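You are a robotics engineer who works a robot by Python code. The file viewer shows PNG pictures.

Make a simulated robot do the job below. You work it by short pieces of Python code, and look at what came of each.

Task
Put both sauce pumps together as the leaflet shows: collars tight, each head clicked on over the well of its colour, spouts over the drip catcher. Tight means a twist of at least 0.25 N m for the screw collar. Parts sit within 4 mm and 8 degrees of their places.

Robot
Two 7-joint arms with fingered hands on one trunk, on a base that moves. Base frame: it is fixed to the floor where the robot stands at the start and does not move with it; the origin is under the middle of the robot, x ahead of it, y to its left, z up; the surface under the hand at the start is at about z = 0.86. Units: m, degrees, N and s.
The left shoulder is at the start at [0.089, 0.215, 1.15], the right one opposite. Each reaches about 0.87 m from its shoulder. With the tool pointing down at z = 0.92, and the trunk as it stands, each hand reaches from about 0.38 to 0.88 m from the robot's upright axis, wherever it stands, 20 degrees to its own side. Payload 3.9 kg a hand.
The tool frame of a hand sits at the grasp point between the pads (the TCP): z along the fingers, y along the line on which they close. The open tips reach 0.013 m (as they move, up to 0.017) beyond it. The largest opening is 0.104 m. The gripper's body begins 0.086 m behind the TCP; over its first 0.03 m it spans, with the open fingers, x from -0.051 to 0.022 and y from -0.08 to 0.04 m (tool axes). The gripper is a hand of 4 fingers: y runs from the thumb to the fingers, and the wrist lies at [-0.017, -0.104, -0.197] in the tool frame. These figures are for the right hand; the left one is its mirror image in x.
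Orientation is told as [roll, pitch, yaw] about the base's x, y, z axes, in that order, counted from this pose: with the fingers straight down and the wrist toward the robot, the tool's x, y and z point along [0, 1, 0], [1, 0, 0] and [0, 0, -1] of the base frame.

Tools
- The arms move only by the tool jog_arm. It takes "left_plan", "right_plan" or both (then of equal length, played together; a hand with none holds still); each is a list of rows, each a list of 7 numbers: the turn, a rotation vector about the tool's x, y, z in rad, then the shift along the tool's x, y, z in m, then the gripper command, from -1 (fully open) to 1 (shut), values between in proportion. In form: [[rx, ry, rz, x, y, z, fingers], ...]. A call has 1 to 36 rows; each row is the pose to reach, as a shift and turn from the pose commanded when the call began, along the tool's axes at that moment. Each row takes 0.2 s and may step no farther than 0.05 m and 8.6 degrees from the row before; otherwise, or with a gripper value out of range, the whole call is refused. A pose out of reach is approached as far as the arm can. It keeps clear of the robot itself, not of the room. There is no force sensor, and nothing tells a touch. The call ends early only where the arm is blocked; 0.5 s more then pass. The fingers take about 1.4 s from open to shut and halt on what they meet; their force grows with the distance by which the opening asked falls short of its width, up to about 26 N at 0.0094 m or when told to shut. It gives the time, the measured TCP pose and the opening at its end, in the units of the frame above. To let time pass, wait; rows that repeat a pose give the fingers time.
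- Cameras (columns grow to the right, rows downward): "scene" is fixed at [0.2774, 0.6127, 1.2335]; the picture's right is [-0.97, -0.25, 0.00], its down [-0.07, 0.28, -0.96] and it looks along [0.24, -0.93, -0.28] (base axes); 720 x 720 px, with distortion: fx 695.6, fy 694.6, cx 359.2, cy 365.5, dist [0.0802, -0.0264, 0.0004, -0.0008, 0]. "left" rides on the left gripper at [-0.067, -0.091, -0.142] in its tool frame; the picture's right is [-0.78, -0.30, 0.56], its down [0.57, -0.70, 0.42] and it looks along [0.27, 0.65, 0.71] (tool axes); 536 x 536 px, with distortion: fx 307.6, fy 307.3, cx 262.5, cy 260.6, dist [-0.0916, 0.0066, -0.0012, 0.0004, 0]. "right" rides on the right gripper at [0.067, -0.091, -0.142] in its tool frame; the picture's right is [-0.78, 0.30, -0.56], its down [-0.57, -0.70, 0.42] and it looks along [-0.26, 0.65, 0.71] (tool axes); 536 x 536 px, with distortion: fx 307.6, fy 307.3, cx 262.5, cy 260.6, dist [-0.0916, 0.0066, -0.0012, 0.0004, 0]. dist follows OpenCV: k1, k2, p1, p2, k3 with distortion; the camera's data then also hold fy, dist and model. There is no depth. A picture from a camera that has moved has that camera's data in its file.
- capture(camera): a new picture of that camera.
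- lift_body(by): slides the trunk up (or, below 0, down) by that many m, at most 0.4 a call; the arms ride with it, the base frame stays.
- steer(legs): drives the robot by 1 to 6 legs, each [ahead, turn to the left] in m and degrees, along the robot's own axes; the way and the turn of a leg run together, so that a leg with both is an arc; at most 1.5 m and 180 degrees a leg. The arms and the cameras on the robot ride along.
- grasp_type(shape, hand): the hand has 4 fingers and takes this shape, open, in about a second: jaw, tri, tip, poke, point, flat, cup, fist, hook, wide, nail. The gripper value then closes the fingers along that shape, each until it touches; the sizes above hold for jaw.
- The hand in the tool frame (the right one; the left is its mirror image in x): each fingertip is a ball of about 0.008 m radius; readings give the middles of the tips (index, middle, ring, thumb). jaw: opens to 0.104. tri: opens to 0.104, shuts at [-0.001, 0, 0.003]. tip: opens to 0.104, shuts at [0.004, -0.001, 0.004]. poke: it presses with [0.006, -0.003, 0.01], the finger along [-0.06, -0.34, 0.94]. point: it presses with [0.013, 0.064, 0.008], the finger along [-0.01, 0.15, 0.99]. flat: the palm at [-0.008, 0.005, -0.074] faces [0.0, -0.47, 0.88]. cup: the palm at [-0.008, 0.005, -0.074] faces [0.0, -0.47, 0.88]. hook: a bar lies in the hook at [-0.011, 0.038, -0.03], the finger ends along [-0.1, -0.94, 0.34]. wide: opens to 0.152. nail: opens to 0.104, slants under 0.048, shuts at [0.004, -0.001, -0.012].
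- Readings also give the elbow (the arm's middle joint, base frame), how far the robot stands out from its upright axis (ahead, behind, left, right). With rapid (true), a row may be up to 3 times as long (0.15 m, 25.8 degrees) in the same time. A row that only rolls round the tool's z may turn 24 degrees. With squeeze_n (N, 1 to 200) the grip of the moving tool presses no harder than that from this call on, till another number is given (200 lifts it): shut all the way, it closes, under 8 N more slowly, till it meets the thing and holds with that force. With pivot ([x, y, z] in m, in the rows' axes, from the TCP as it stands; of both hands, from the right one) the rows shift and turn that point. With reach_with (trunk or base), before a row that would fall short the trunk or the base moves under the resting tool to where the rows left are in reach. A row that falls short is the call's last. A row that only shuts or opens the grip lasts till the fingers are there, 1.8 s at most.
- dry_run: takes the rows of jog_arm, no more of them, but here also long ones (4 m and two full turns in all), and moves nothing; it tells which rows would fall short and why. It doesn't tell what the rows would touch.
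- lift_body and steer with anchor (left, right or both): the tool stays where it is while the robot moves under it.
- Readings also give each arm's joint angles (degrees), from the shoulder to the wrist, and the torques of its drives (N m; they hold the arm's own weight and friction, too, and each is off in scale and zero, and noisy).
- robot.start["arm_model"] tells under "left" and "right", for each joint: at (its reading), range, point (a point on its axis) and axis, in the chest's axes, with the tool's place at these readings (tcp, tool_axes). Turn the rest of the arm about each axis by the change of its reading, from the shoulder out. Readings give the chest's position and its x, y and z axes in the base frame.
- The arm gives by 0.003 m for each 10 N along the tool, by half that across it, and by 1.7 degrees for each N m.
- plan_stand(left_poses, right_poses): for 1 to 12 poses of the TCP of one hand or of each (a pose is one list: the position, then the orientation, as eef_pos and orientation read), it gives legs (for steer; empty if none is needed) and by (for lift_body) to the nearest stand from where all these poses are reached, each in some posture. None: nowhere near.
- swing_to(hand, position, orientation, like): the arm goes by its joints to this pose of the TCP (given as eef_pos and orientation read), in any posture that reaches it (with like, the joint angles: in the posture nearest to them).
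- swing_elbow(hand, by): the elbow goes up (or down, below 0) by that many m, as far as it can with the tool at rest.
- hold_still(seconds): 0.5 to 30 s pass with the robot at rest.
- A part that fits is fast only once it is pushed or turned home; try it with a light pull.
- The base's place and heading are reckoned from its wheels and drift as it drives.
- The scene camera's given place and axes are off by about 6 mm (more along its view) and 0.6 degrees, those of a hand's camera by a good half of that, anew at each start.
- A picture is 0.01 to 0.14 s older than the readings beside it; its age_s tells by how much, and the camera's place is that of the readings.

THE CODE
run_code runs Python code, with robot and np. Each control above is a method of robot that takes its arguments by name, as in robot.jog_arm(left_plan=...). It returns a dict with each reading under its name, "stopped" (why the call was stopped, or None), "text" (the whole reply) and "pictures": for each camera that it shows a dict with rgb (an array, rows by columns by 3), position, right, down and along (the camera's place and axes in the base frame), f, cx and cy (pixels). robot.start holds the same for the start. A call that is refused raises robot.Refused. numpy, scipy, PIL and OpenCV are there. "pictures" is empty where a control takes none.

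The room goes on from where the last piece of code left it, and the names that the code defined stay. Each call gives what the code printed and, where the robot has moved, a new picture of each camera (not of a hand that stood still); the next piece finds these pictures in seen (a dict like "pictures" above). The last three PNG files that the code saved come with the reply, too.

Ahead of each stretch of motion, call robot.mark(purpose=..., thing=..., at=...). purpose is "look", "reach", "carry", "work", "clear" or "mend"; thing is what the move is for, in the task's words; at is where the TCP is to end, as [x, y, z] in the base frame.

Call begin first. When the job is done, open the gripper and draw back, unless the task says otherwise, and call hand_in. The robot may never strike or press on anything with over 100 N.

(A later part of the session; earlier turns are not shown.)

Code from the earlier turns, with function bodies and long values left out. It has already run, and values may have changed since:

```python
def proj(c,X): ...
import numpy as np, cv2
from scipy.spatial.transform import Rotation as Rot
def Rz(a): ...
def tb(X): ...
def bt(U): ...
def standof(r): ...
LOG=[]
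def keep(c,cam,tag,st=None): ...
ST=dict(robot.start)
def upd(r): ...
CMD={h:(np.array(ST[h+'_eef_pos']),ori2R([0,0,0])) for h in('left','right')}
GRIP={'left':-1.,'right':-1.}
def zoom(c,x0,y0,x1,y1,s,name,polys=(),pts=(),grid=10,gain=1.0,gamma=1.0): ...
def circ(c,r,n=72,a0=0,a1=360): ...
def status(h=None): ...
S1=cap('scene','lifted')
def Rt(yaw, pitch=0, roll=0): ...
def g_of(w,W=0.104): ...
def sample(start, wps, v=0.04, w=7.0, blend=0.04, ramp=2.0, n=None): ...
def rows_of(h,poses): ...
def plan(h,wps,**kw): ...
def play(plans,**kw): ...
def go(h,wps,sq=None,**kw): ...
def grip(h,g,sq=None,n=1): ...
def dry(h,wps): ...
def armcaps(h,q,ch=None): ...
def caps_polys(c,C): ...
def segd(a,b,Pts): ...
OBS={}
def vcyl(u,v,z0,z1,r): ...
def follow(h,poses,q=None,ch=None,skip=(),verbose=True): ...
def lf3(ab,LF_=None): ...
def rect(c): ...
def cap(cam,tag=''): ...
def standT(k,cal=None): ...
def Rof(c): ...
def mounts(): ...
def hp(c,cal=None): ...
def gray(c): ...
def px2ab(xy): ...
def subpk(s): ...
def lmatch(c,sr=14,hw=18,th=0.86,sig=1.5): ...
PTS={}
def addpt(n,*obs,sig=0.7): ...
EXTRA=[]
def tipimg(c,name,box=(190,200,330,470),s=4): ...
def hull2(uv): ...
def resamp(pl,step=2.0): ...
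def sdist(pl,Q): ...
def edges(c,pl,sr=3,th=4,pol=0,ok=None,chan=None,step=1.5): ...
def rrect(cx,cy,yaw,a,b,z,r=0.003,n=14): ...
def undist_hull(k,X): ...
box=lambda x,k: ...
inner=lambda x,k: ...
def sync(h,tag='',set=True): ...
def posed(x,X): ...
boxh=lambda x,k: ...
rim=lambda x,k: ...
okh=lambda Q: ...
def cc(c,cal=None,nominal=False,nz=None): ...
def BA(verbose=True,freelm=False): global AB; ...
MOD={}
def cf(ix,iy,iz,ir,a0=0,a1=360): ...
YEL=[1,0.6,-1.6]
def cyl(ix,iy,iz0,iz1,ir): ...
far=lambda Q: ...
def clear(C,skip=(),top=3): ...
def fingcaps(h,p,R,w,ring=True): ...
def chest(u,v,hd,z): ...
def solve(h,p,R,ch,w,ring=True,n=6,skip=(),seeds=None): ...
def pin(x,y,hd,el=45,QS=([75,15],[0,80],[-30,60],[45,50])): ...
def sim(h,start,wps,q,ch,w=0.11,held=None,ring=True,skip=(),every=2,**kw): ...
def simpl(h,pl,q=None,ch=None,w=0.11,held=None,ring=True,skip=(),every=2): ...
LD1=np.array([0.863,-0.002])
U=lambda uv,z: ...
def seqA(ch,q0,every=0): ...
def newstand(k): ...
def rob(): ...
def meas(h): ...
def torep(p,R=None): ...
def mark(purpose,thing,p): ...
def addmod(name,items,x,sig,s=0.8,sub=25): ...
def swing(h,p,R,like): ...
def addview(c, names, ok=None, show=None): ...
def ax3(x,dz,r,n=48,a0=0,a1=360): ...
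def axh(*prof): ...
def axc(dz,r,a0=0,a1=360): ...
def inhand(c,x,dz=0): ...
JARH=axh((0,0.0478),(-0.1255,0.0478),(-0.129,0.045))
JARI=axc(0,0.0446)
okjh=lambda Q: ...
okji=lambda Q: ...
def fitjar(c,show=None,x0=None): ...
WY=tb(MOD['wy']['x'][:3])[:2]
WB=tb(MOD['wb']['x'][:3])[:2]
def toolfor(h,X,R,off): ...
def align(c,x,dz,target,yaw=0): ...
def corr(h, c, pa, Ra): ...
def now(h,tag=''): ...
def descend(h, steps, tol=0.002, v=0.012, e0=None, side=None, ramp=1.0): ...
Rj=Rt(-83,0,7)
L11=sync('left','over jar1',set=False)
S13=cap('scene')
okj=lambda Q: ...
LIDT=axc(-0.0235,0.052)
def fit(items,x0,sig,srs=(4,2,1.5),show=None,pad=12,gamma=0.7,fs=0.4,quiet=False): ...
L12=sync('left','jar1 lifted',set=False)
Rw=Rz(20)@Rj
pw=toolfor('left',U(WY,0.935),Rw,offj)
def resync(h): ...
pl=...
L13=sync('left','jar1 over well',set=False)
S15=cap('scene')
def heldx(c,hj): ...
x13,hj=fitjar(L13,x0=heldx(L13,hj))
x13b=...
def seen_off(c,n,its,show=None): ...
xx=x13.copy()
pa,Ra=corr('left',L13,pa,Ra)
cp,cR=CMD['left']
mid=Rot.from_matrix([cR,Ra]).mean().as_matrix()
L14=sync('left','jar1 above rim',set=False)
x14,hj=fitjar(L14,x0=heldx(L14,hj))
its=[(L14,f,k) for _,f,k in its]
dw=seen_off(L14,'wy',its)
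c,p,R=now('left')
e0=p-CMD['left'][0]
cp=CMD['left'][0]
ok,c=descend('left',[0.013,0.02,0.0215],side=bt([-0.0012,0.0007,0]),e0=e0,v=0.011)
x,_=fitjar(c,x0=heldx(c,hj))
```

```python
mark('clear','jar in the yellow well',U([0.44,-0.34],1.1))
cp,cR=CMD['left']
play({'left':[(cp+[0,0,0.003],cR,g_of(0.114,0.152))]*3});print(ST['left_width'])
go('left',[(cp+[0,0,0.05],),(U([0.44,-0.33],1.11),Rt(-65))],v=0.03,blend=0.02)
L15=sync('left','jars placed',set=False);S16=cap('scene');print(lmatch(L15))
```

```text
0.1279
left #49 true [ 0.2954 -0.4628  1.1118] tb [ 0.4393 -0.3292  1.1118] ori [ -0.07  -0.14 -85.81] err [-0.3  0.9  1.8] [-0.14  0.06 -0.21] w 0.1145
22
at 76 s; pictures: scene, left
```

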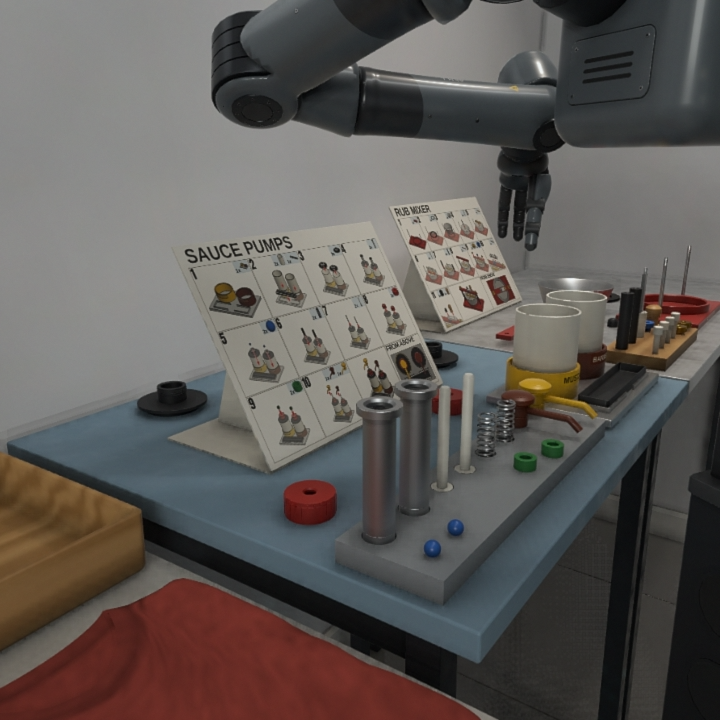

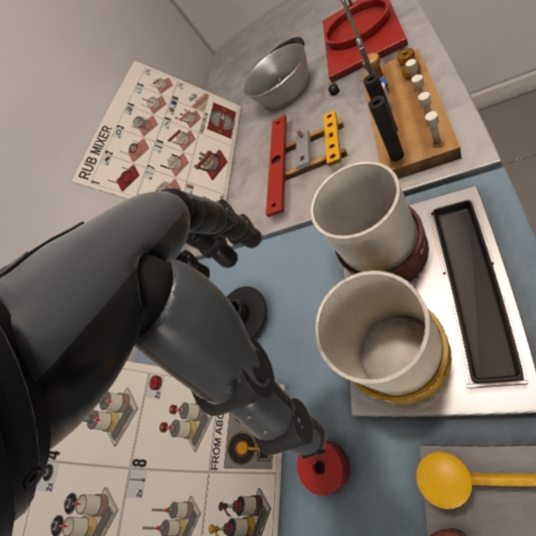

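```python
print(lmatch(L13),lmatch(L14))
# jar rims: x,y,z,ri,ro
RI=cf(0,1,2,3);RO=cf(0,1,2,4)
L48=LOG[48]
it=[(L15,RI,{}),(L15,RO,{}),(S16,RI,{}),(S16,cyl(0,1,2,5,4),dict(ok=lambda Q:Q[:,1]<352))]
x=fit(it,[*U(WY,1.004),0.0446,0.0478,0.874],[.003,.003,.003,.0005,.0005,0],srs=(2.5,1.5,1.2),show='a.png');addmod('jy',it,x,[.01,.01,.01,.001,.001,1e-4])
it=[(L15,RI,{}),(L15,RO,{}),(L13,RI,{}),(L14,RI,{}),(L48,RI,{}),(L48,RO,{}),(S13,RI,{}),(S13,cyl(0,1,2,5,4),dict(ok=lambda Q:Q[:,1]<335))]
x=fit(it,[*U(WB,1.004),0.0446,0.0478,0.874],[.003,.003,.003,.0005,.0005,0],srs=(2.5,1.5,1.2),show='b.png');addmod('jb',it,x,[.01,.01,.01,.001,.001,1e-4])
zoom(L15,280,380,536,536,5,'c.png',pts=[proj(cc(L15),PTS[n]['X']) for n in('collarR','baseBL')])
BA()
for n in MOD:print(n,tb(MOD[n]['x'][:3]),MOD[n]['x'][3:])
```

```text
19 16
fit [ 0.2589 -0.4735  1.0055  0.0447  0.0478  0.874 ] sd [0.  0.1 0.1 0.1 0.1] [(49, 223, 0.09, 0.03), (49, 234, 0.15, -0.04), (50, 85, 0.31, -0.26), (50, 79, 0.19, -0.12)]
fit [ 0.2117 -0.599   1.0057  0.0443  0.0466  0.874 ] sd [0.1 0.1 0.1 0.1 0.1] [(49, 138, 0.65, 0.02), (49, 135, 0.51, 0.11), (42, 180, 0.14, 0.1), (44, 141, 0.78, -0.45), (48, 161, 0.66, -0.34), (48, 169, 0.51, 0.29), (37, 75, 0.37, -0.34), (37, 78, 0.35, 0.33)]
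1 left start [ 0.   0.1  0.2 -0.1  0.   0.3]  lm 50 0.07
2 right start [-0.4  0.   0.4 -0.7 -0.2 -0.5]  lm 73 0.06 wy 0.26 wy 0.17
3 scene lifted   lm 90 0.06 trayBL[-0.7 -0.1] baseBL[ 0.2 -0.8] baseFR[-0.  -0.8] wy 0.10 wy 0.39 wb 0.30
4 left lifted [-0.4 -0.  -0.2  0.2  1.1  0. ]  lm 53 0.08
5 right lifted [-0.1 -0.5  0.5 -0.6 -0.3  0.1]  lm 73 0.05
6 right over catcher [ 0.   0.5 -0.2 -0.2  0.   0.6]  lm 41 0.08
8 right at catcher [ 0.1  0.  -1.1  0.1  0.8  0.1]  lm 16 0.10
11 right catcher lifted [ 0.  -0.7  0.   0.8 -0.6 -0.7]  lm 40 0.06
13 right over seat [ 0.3 -0.5  0.1 -0.1 -0.2 -0.2]  lm 6 0.08 wy 0.11 wy 0.09
18 right after catcher [-0.   0.3  0.1  0.9 -0.3  0.1]  lm 20 0.15 wy 0.06 wy 0.12 wb 0.56 wb 0.25
20 left stand A [ 0.5 -0.2  0.2 -0.3 -1.4  0.2]  lm 60 0.11 wy 0.07 wb 0.27
23 left swing [-0.2  0.2 -0.   0.1  0.5 -0.1]  lm 38 0.11 wb 0.31
42 left jar1 over well [-0.3  0.1  0.2  0.3  0.2  0.2]  lm 19 0.16 jb 0.11
44 left jar1 above rim [ 0.3 -0.8  0.4 -0.  -0.3 -0.7]  lm 16 0.13 jb 0.10
49 left jars placed [-0.5 -0.1 -0.3 -0.1  0.7 -0.1]  lm 22 0.17 jy 0.09 jy 0.16 jb 0.32 jb 0.74
21 right stand A [-0.1 -0.  -0.1  0.   0.3 -0. ] 
15 right catcher above ridge [0.4 0.7 0.3 0.2 0.1 0.3]  wy 0.16 wy 0.10
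27 left jar2 over well [ 0.2  0.2 -0.1  0.2 -0.1 -0.1]  wy 0.08 wy 0.16
30 left jar2 above rim [ 0.1  0.2 -0.1  0.2  0.  -0. ]  wy 0.12 wy 0.16
50 scene    jy 0.24 jy 0.18
48 left descend [ 0.1  0.3 -0.2 -0.4 -0.1  0. ]  jb 0.43 jb 0.52
37 scene    jb 0.30 jb 0.35
scene [-1.6  1.5  5.5  3.1 -1.3 -5.7] +- [1.2 1.4 1.1 1.2 1.2 0.9]
left [-1.   0.8 -2.1  1.1 -2.5 -3.4] +- [0.8 0.9 0.9 1.2 1.  1. ]
right [ 0.9 -0.6  1.7 -0.9 -1.7 -1.7] +- [0.9 0.8 0.9 1.2 1.1 0.9]
st1 [-1.6 -1.8  0.   0.2  0.3 -7.5] +- [1.6 1.4 0.4 0.8 0.8 1.3]
wy [ 0.4102 -0.3528  0.9201] [0.0548 0.049  0.9186]
wb [ 0.4093 -0.4878  0.9192] [0.0545 0.0491 0.9197]
jy [ 0.4085 -0.3524  1.0054] [0.0447 0.0478 0.874 ]
jb [ 0.4092 -0.4865  1.0054] [0.0444 0.0468 0.874 ]
at 76 s; pictures: a.png, b.png, c.png
```

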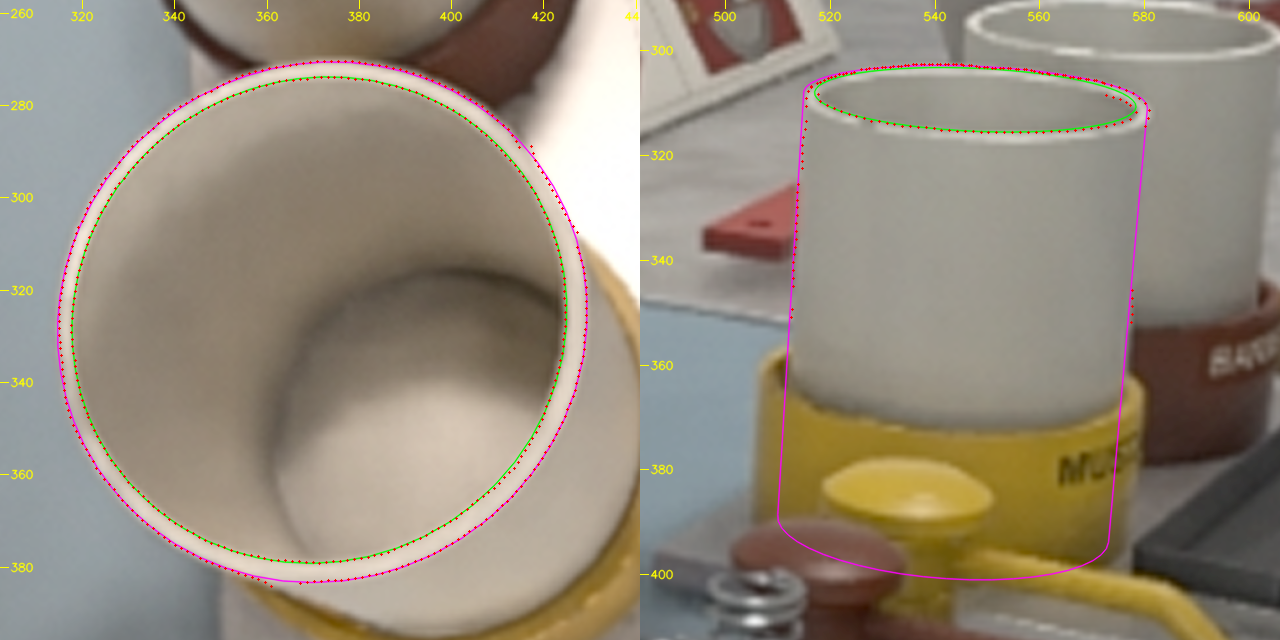

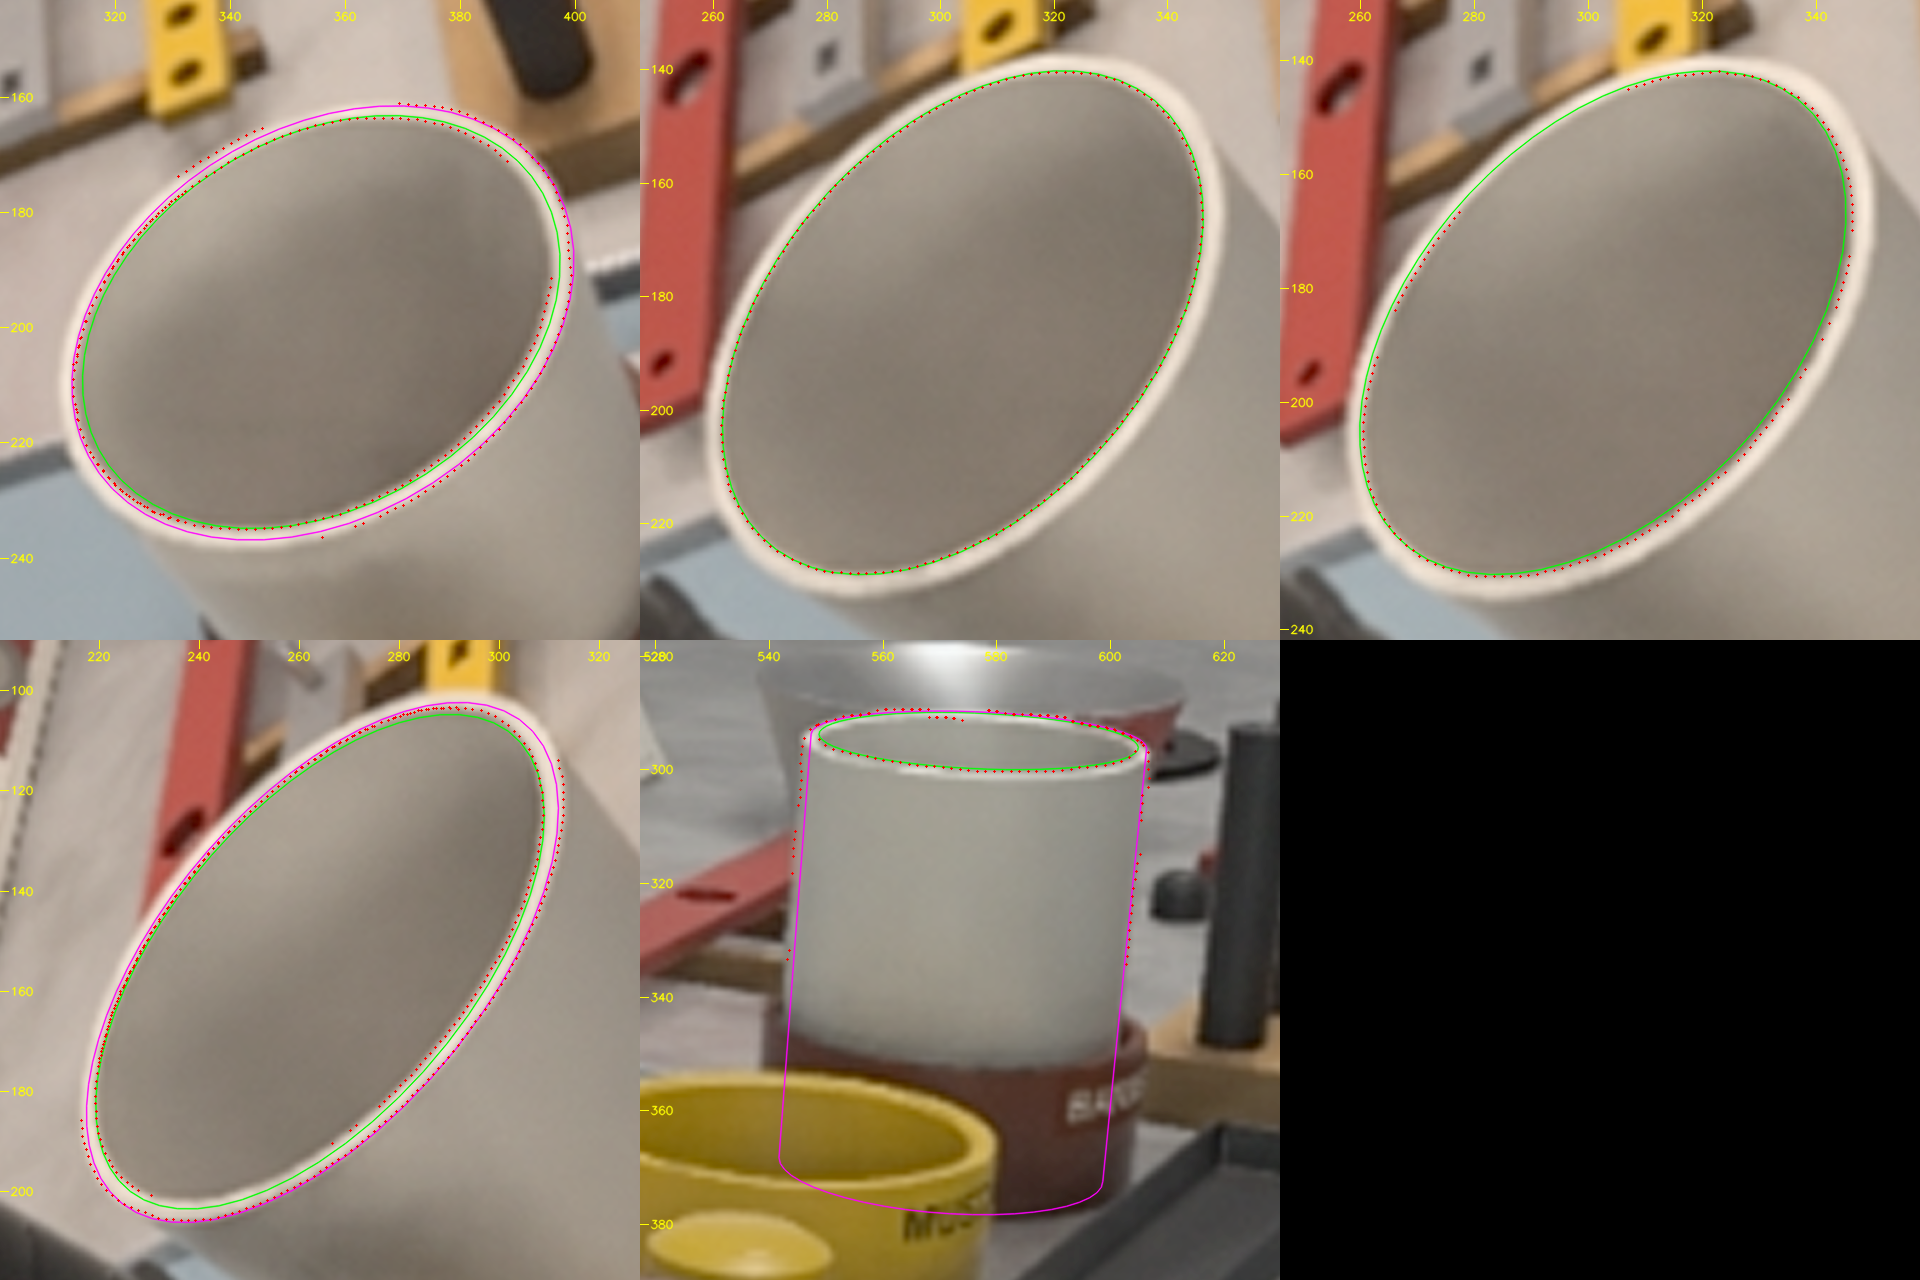

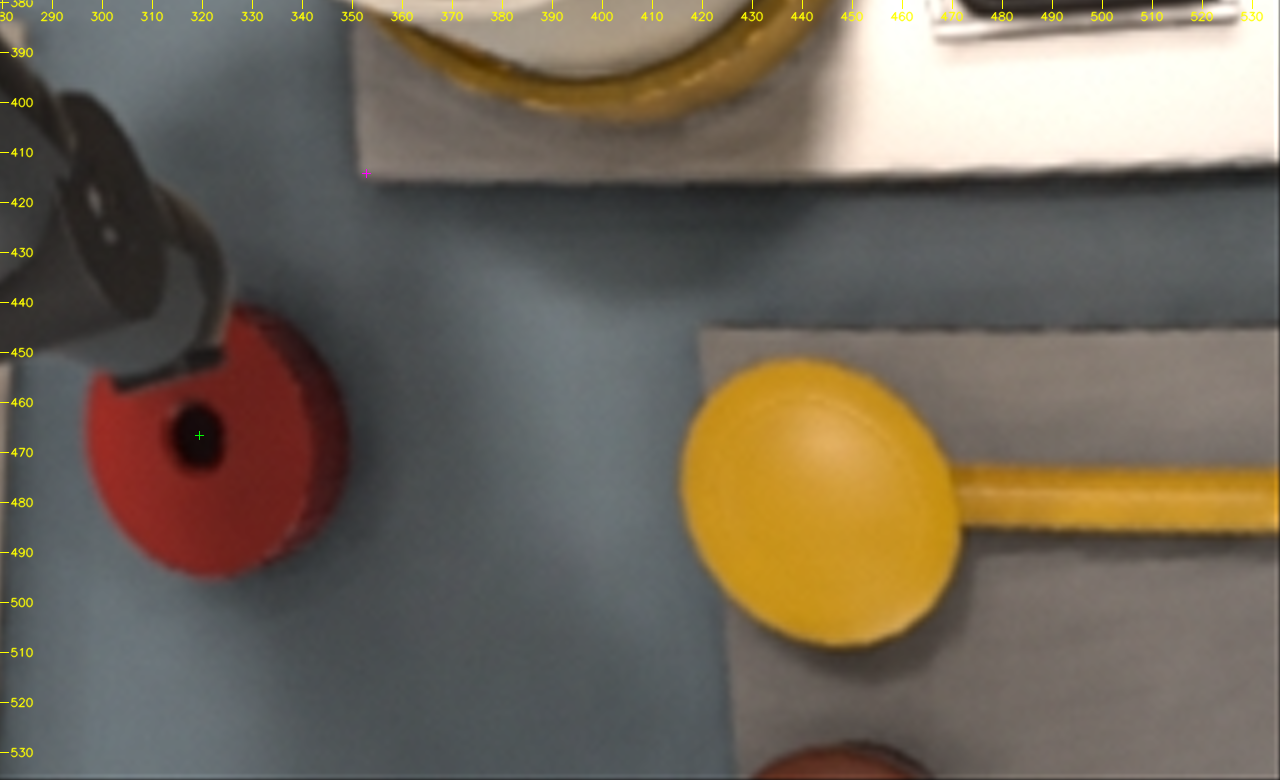

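```python
EXTRA[:]=[e for e in EXTRA if not(e['m']=='jb' and e['f'] is RO)];MOD['jb']['mu'][4]=0.0478
OBS['jarY']=vcyl(*WY,0.92,1.006,0.048)
xl1n=fit([(L11,LIDT,dict(ok=lambda Q:Q[:,1]<268)),(L12,LIDT,dict(ok=lambda Q:Q[:,1]<245)),(S1,LIDT,dict(ok=lambda Q:(Q[:,0]<156)|(Q[:,0]>188)))],[*U(LD1,0.8945),0,0],[.004,.004,.002,0,0],srs=(4,2,1.5));LD1=tb(xl1n[:3])[:2];print(LD1)
resync('left')
for yaw,roll in[(-78,0),(-82,3),(-75,3)]:
    Rl=Rt(yaw,0,roll);pl1=U(LD1,0.8875)
    pl=plan('left',[(U([0.58,-0.28],1.19),Rt(-70)),(U([0.76,-0.1],1.2),Rl),(pl1+bt([-0.005,0,0.27]),Rl,g_of(0.066)),(pl1+[0,0,0.15],),(pl1+[0,0,0.05],)],v=0.045,blend=0.05)
    q,_=simpl('left',pl,w=0.066,every=0,ring=False)
    simpl('left',[(pl1+[0,0,z],Rl,0) for z in(0.04,0.02,0)],q=q,w=0.066,every=2,ring=False);
```

```text
fit [ 0.8075 -0.3039  0.8974  0.      0.    ] sd [0.1 0.2 0.1] [(36, 104, 0.18, 0.1), (38, 73, 0.24, -0.22), (3, 60, 0.14, 0.07)]
[ 0.8627 -0.0004]
worst (0.021, 'cam', 'leaflet', 18) emax 0.0002 q [ 44.  64. -66.  56. 131. -44. -74.]
   [ 0.863 -0.     0.928] [ 44.  62. -66.  53. 131. -45. -75.] 0.0001 [0.57 0.17 1.32] [(0.026, 'cam', 'leaflet'), (0.033, 'palm', 'wall')]
   [ 0.863 -0.     0.888] [ 43.  53. -63.  38. 131. -48. -83.] 0.0002 [0.57 0.13 1.29] [(0.019, 'fore', 'leaflet'), (0.034, 'palm', 'wall')]
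worst (0.019, 'fore', 'leaflet', 2) emax 0.0002 q [ 43.  53. -63.  38. 131. -48. -83.]
worst (0.021, 'cam', 'leaflet', 18) emax 0.0002 q [ 44.  65. -67.  58. 131. -43. -78.]
   [ 0.863 -0.     0.928] [ 44.  63. -67.  55. 131. -44. -80.] 0.0001 [0.57 0.17 1.32] [(0.028, 'cam', 'leaflet'), (0.039, 'palm', 'wall')]
   [ 0.863 -0.     0.888] [ 43.  54. -63.  41. 131. -47. -87.] 0.0001 [0.57 0.14 1.29] [(0.019, 'fore', 'leaflet'), (0.039, 'palm', 'wall')]
worst (0.019, 'fore', 'leaflet', 2) emax 0.0001 q [ 43.  54. -63.  41. 131. -47. -87.]
worst (0.006, 'cam', 'leaflet', 18) emax 0.0002 q [ 43.  68. -68.  64. 128. -36. -68.]
   [ 0.863 -0.     0.928] [ 42.  66. -68.  61. 129. -36. -70.] 0.0 [0.57 0.19 1.33] [(0.015, 'cam', 'leaflet'), (0.037, 'palm', 'wall')]
   [ 0.863 -0.     0.888] [ 41.  58. -65.  50. 129. -38. -77.] 0.0 [0.57 0.16 1.29] [(0.013, 'fore', 'leaflet'), (0.035, 'cam', 'leaflet')]
worst (0.013, 'fore', 'leaflet', 2) emax 0.0002 q [ 41.  58. -65.  50. 129. -38. -77.]
at 76 s; pictures: none, as the robot has not moved
```

```python
Rl=Rt(-82,0,1);pl1=U(LD1,0.889);mark('reach','far lid',pl1)
upd(robot.grasp_type(shape='tri',hand='left'));GRIP['left']=-1.
pl=plan('left',[(U([0.58,-0.28],1.19),Rt(-70)),(U([0.76,-0.1],1.2),Rl),(pl1+bt([-0.003,0,0.27]),Rl,g_of(0.066)),(pl1+[0,0,0.15],),(pl1+[0,0,0.06],)],v=0.045,blend=0.05)
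play({'left':pl});L16=sync('left','over lid1',set=False);S17=cap('scene');status('left');print(ST['left_fingertips'])
simpl('left',[(pl1+[0,0,z],Rl,0) for z in(0.06,0.04,0.02,0)],w=0.066,every=1,ring=False);
```

```text
left #52 true [ 0.8049 -0.3045  0.9464] tb [ 0.8606 -0.0019  0.9464] ori [   0.9    -0.07 -102.59] err [-2.5 -0.7 -2.6] [-0.05  0.11  0.01] w 0.0669
left p [ 0.8047 -0.306   0.947 ] tb [ 0.8609 -0.0033  0.947 ] ori [1.0, -0.2, -102.2] w 0.0669 err mm [-2.7 -2.1 -2. ] deg [-0.18  0.06 -0.03]
   q [43.9, 65.7, -65.2, 58.0, 130.1, -46.2, -76.2] elb [0.567 0.188 1.328] tq [15.79, 8.97, 8.7, 0.24, -0.24, 0.22, 0.28]
   t 81.6 stopped None chest [0.0949, -0.1198, 1.4021] [0.0971, -0.1183, -51.3]
[[-0.0119, 0.0411, 0.0042], [0.0115, 0.0408, 0.0035], [0.0301, -0.0065, -0.0546], [0.0004, -0.0418, 0.0032]]
   [ 0.863 -0.     0.949] [ 44.  66. -65.  58. 130. -47. -76.] 0.0001 [0.57 0.18 1.33] [(0.027, 'cam', 'leaflet'), (0.036, 'palm', 'wall')]
   [ 0.863 -0.     0.929] [ 43.  62. -64.  52. 130. -47. -79.] 0.0002 [0.57 0.17 1.31] [(0.031, 'cam', 'leaflet'), (0.036, 'palm', 'wall')]
   [ 0.863 -0.     0.909] [ 43.  58. -63.  46. 130. -48. -83.] 0.0 [0.57 0.15 1.3 ] [(0.036, 'fore', 'leaflet'), (0.036, 'palm', 'wall')]
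   [ 0.863 -0.     0.889] [ 43.  52. -61.  37. 130. -51. -87.] 0.0002 [0.57 0.13 1.28] [(0.021, 'fore', 'leaflet'), (0.036, 'fore', 'wall')]
worst (0.021, 'fore', 'leaflet', 3) emax 0.0002 q [ 43.  52. -61.  37. 130. -51. -87.]
at 82 s; pictures: scene, left
```

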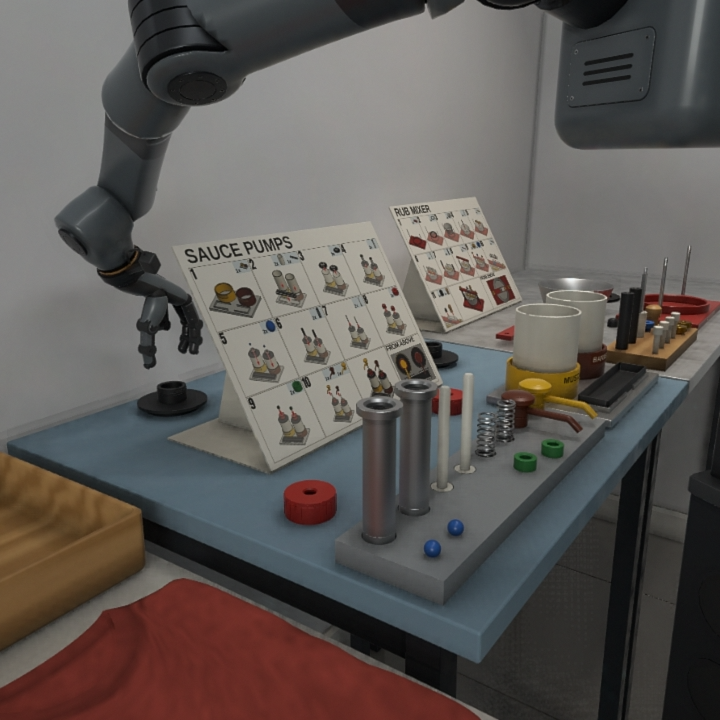

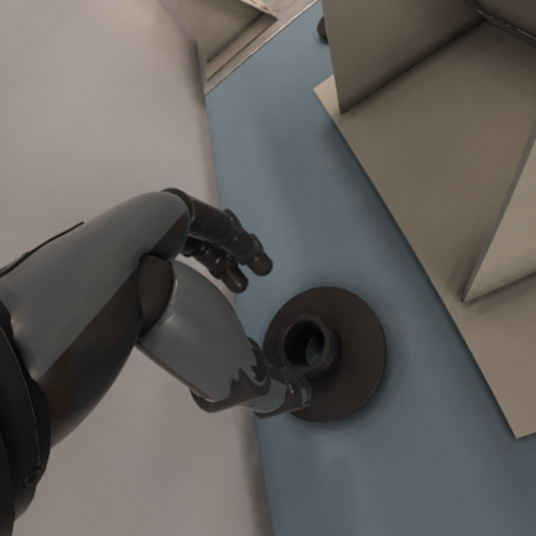

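```python
nothumb=lambda Q:~((Q[:,0]<318)&(Q[:,1]>360))&~((Q[:,0]<272)&(Q[:,1]>330))
# x,y,zdisc,zneck,rdisc,rneck,rbore, z disc underside
x=fit([(L16,cyl(0,1,7,2,4),dict(ok=nothumb)),(L16,cf(0,1,3,6),dict(pol=-1,th=1.5)),(L16,cf(0,1,3,5),dict(ok=nothumb,th=1.5)),(L11,cyl(0,1,7,2,4),dict(ok=lambda Q:Q[:,1]<268)),(L11,cf(0,1,3,6),dict(pol=-1,th=1.5)),(S1,cf(0,1,2,4),dict(ok=lambda Q:(Q[:,0]<156)|(Q[:,0]>188))),(S1,cyl(0,1,2,3,5),dict(ok=lambda Q:Q[:,1]<389))],
 [*xl1n[:2],0.873,0.896,0.052,0.021,0.0157,0.869],[.003,.003,.003,.003,.001,.001,.001,.002],srs=(3,2,1.2),show='a.png',gamma=0.45);print(tb(x[:3]));xlid=x
zoom(L16,255,275,395,430,7,'b.png',gamma=0.5,gain=1.5)
```

```text
fit [ 0.8075 -0.3026  0.8745  0.8972  0.0511  0.0208  0.016   0.8705] sd [0.1 0.1 0.1 0.1 0.1 0.1 0.1 0.4] [(52, 164, 0.45, -0.43), (52, 79, 0.58, 0.0), (52, 69, 0.37, -0.04), (36, 104, 0.67, 0.67), (36, 54, 0.53, 0.01), (3, 58, 0.15, -0.11), (3, 27, 0.13, -0.01)]
[0.8624 0.0008 0.8745]
at 82 s; pictures: a.png, b.png
```

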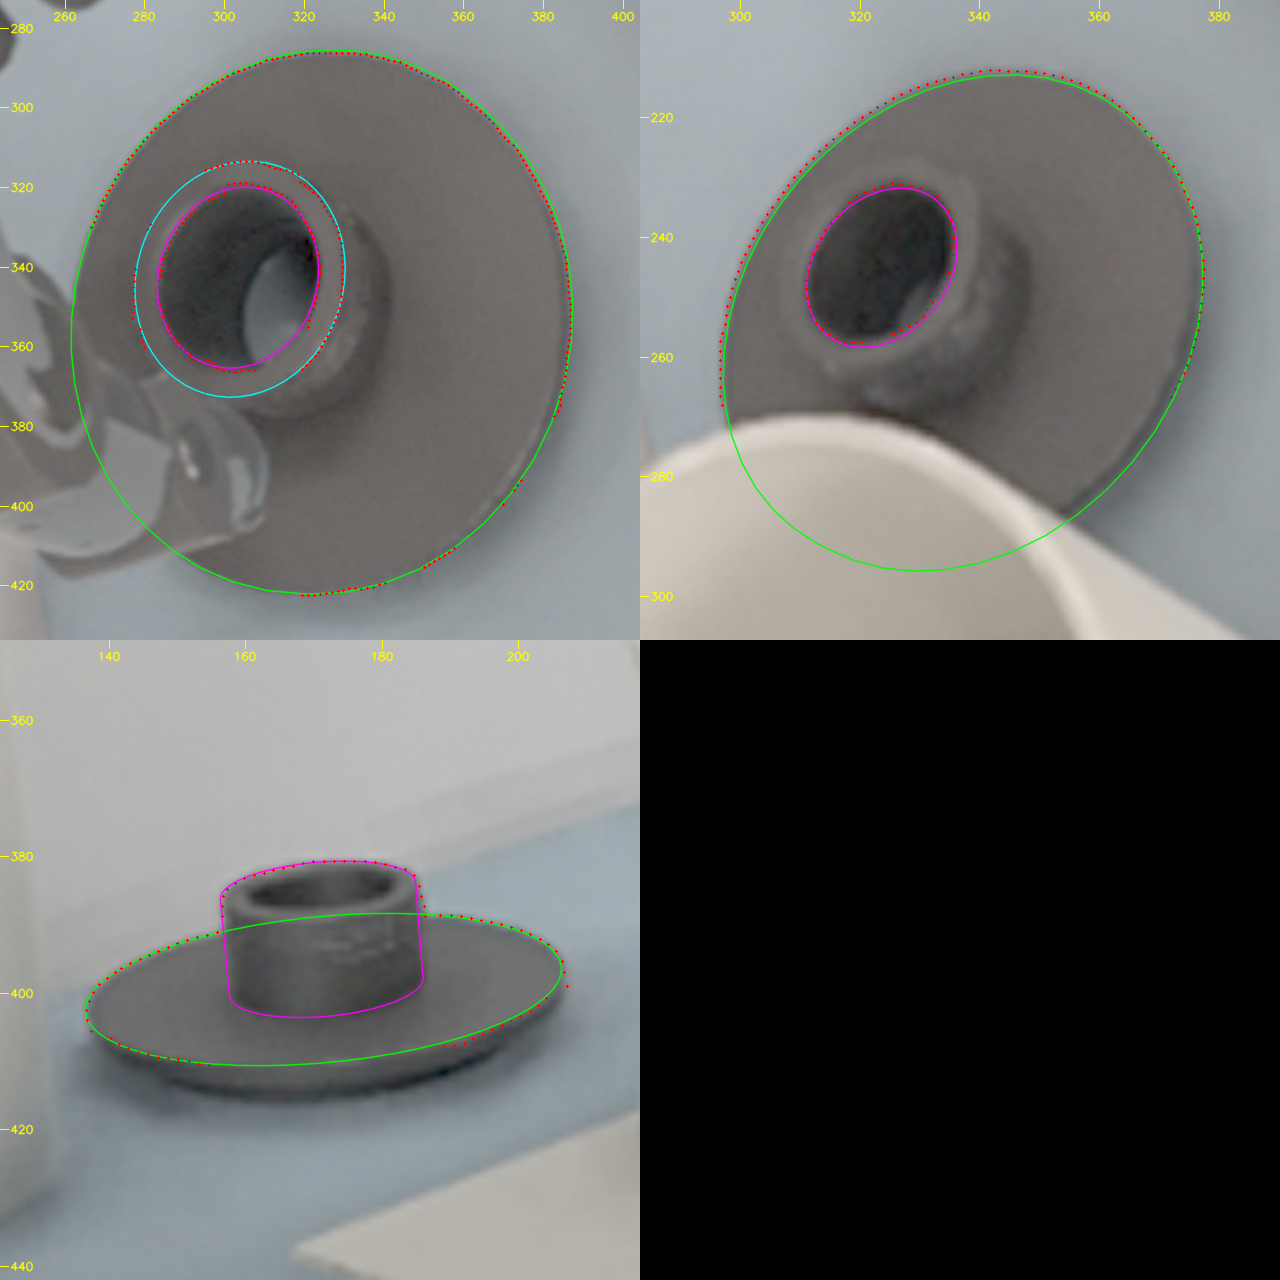

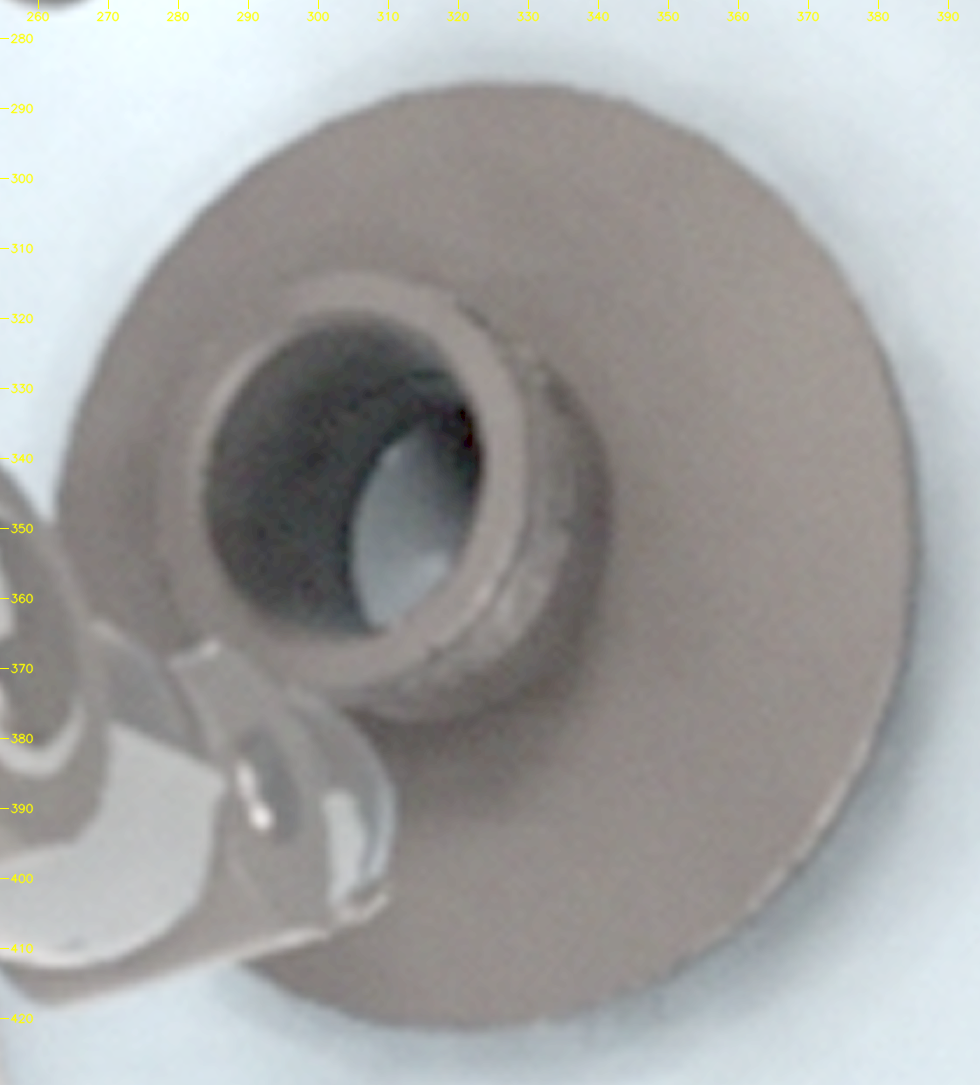

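```python
def corr2(h,pa,Ra):
    c,p,R=now(h);R=Rot.from_matrix([R,R,meas(h)[1]]).mean().as_matrix();cp,cR=CMD[h];return cp+(pa-p),Ra@R.T@cR
pl1=np.r_[xlid[:2],0.8895]-Rl@[0.0,0.0005,0]
pa,Ra=corr2('left',pl1,Rl)
go('left',[(pa+[0,0,0.03],Ra),(pa,Ra)],v=0.02,blend=0.01)
c=sync('left','at lid1',set=False);print(clear(armcaps('left',ST['left_joint angles']),top=2))
grip('left',1,sq=18);print(ST['left_width'],ST['left_fingertips'])
mark('carry','lid onto the yellow jar',U(WY,1.025))
go('left',[(pa+[0,0,0.06],)],v=0.025)
L17=sync('left','lid1 lifted',set=False);S18=cap('scene');print(ST['left_width'],ST['left_fingertips'])
```

```text
left #55 true [ 0.8079 -0.3011  0.8919] tb [0.8622 0.0024 0.8919] ori [   0.78   -0.09 -102.69] err [-2.4 -0.2  0. ] [-0.13  0.33 -0.09] w 0.067
[(0.025, 'fore', 'leaflet'), (0.033, 'fore', 'wall')]
0.0335 [[-0.0087, 0.0232, 0.0039], [0.0109, 0.0224, 0.0038], [0.0299, -0.0072, -0.0587], [-0.0003, -0.0283, 0.0028]]
left #56 true [ 0.8089 -0.3022  0.9521] tb [0.8635 0.0017 0.9521] ori [   0.98   -0.16 -102.7 ] err [-1.4 -1.3  0.3] [-0.24  0.15 -0.11] w 0.032
0.032 [[-0.0087, 0.0232, 0.0039], [0.0105, 0.0222, 0.0045], [0.0297, -0.0044, -0.0649], [-0.0003, -0.0283, 0.0028]]
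at 86 s; pictures: scene, left
```

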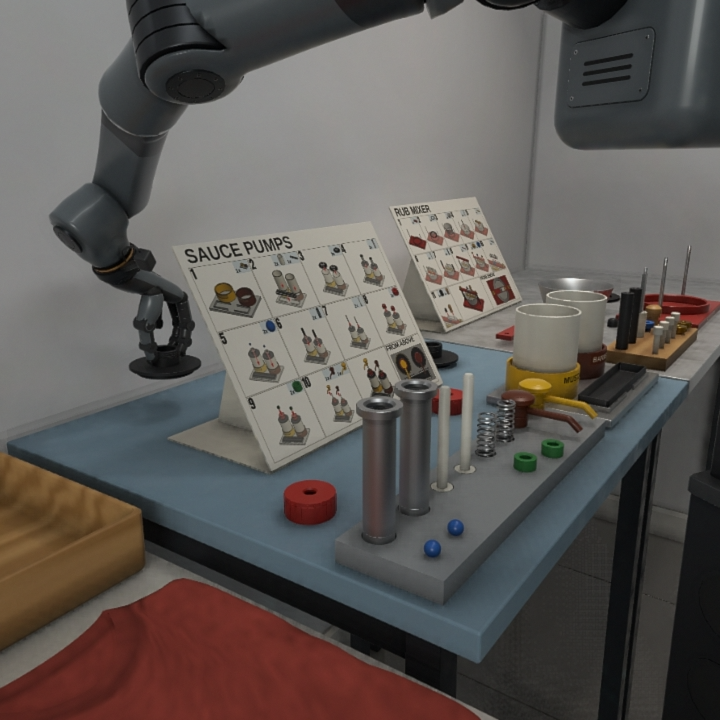

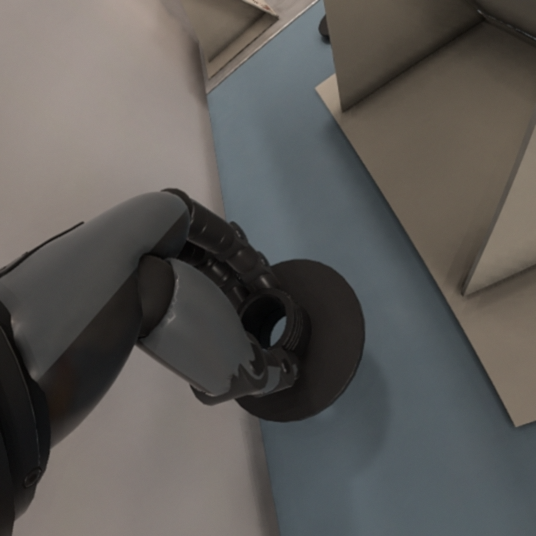

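```python
LIDH=axh((-0.023,0.0515),(-0.027,0.0515));LIDB=axc(0,0.016)
def fitlid(c,x0,show=None,extra=()):
    sg=1 if c['cam']=='left' else -1
    okl=(lambda Q:((Q[:,0]>283)|(Q[:,1]>408))) if sg>0 else (lambda Q:((Q[:,0]<244)|(Q[:,1]>410)))
    okb=(lambda Q:(Q[:,1]<340)&(Q[:,0]>247)) if sg>0 else (lambda Q:(Q[:,1]<340)&(Q[:,0]<280))
    x=fit([(c,LIDH,dict(ok=okl,pol=1)),(c,LIDB,dict(ok=okb,pol=-1,th=1.5))]+list(extra),x0,[.003,.003,.002,.04,.04],srs=(5,3,1.5),show=show,gamma=0.5);return x,inhand(c,x,-0.035)
p,R=hp(L17)
xl,hl=fitlid(L17,[*(p+R@[0,-0.0005,-0.005]),0,0],'a.png',extra=[(S18,axc(-0.023,0.0515),dict(ok=lambda Q:(Q[:,0]<142)|(Q[:,0]>187)))])
Rw=Rz(17)@Rl;offl=hl[0]-hl[1]*0.035
JY=MOD['jy']['x'][:3].copy()
pw=toolfor('left',JY+[0,0,0.014],Rw,offl)
resync('left');cp,cR=CMD['left']
pl=plan('left',[(cp+bt([0,0,0.26]),),(U([0.70,-0.14],1.22),Rz(6)@Rl),(U([0.56,-0.29],1.16),Rz(12)@Rl),(pw+[0,0,0.05],Rw),(pw,)],v=0.045,blend=0.05)
q,_=simpl('left',pl,w=0.04,held=(0.0,0.001,0.055),ring=False,skip=('wells','jarY'),every=3)
```

```text
fit [ 0.8103 -0.2993  0.9549 -0.0147 -0.0476] sd [0.1 0.1 0.1 3.5 2.3] [(56, 201, 0.31, 0.12), (56, 33, 0.45, 0.06), (57, 34, 0.14, -0.07)]
  in hand: top [ 0.7 -3.1 -2.8] tilt deg (tool x,y) [1.87 0.06] ref [ 1.9 -3.1 32.2]
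   [0.864 0.002 0.963] [ 44.  68. -65.  60. 130. -47. -75.] 0.0 [0.57 0.19 1.34] [(0.028, 'held', 'wall'), (0.03, 'cam', 'leaflet')]
   [0.864 0.002 1.083] [ 51.  83. -66.  77. 129. -50. -63.] 0.0001 [0.56 0.23 1.41] [(0.028, 'held', 'wall'), (0.035, 'palm', 'wall')]
   [ 0.852 -0.007  1.199] [ 60.  93. -64.  87. 128. -57. -52.] 0.0 [0.54 0.25 1.46] [(0.04, 'held', 'wall'), (0.046, 'palm', 'wall')]
   [ 0.763 -0.085  1.217] [ 62. 101. -65. 115. 115. -45. -25.] 0.0001 [0.51 0.27 1.48] [(0.049, 'held', 'leaflet'), (0.088, 'thumbtip', 'leaflet')]
   [ 0.669 -0.173  1.207] [ 64.  96. -68. 134.  84. -41.  14.] 0.0002 [0.53 0.25 1.47] [(0.043, 'held', 'leaflet'), (0.079, 'fing', 'leaflet')]
   [ 0.583 -0.264  1.17 ] [ 62.  76. -73. 138.  51. -52.  48.] 0.0001 [0.58 0.19 1.41] [(0.084, 'held', 'leaflet'), (0.111, 'fing', 'leaflet')]
   [ 0.478 -0.326  1.128] [ 60.  52. -81. 136.  30. -69.  69.] 0.0001 [0.6  0.09 1.34] [(0.124, 'held', 'jarB'), (0.148, 'fing', 'jarB')]
   [ 0.408 -0.356  1.062] [ 57.  35. -90. 127.  16. -75.  79.] 0.0 [0.58 0.03 1.28] [(0.047, 'held', 'jarB'), (0.067, 'fing', 'jarB')]
   [ 0.408 -0.356  1.052] [ 56.  35. -91. 126.  15. -74.  79.] 0.0 [0.57 0.03 1.27] [(0.041, 'held', 'jarB'), (0.059, 'fing', 'jarB')]
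worst (0.028, 'held', 'wall', 0) emax 0.0002 q [ 56.  35. -91. 126.  15. -74.  79.]
at 86 s; pictures: a.png
```

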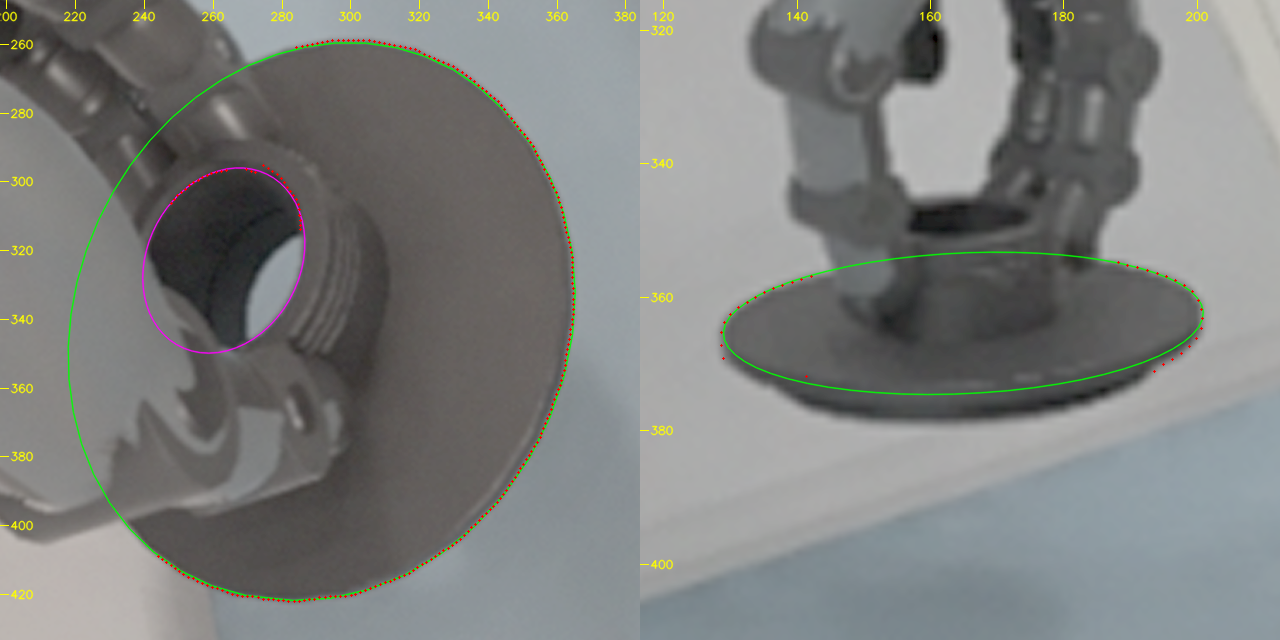

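```python
play({'left':pl});L18=sync('left','lid1 over jar',set=False);S19=cap('scene');status('left')
zoom(S19,495,255,615,345,10,'b.png',gamma=0.6)
zoom(L18,200,120,440,440,4,'a.png',gamma=0.6)
```

```text
left #59 true [ 0.2559 -0.478   1.0496] tb [ 0.4077 -0.3574  1.0496] ori [  0.93   0.46 -85.8 ] err [-0.3 -1.1 -1.9] [ 0.46  0.11 -0.2 ] w 0.0319
left p [ 0.2574 -0.4793  1.0499] tb [ 0.4096 -0.3581  1.0499] ori [0.8, 0.4, -85.3] w 0.0319 err mm [ 1.2 -2.5 -1.6] deg [ 0.39  0.24 -0.13]
   q [56.1, 34.7, -91.7, 124.9, 15.5, -73.3, 79.3] elb [0.574 0.035 1.276] tq [12.26, 1.64, 10.68, 5.72, -1.8, 0.33, 0.18]
   t 91.3 stopped None chest [0.0949, -0.119, 1.4032] [0.0971, -0.1183, -51.3]
at 91 s; pictures: scene, left, b.png, a.png
```

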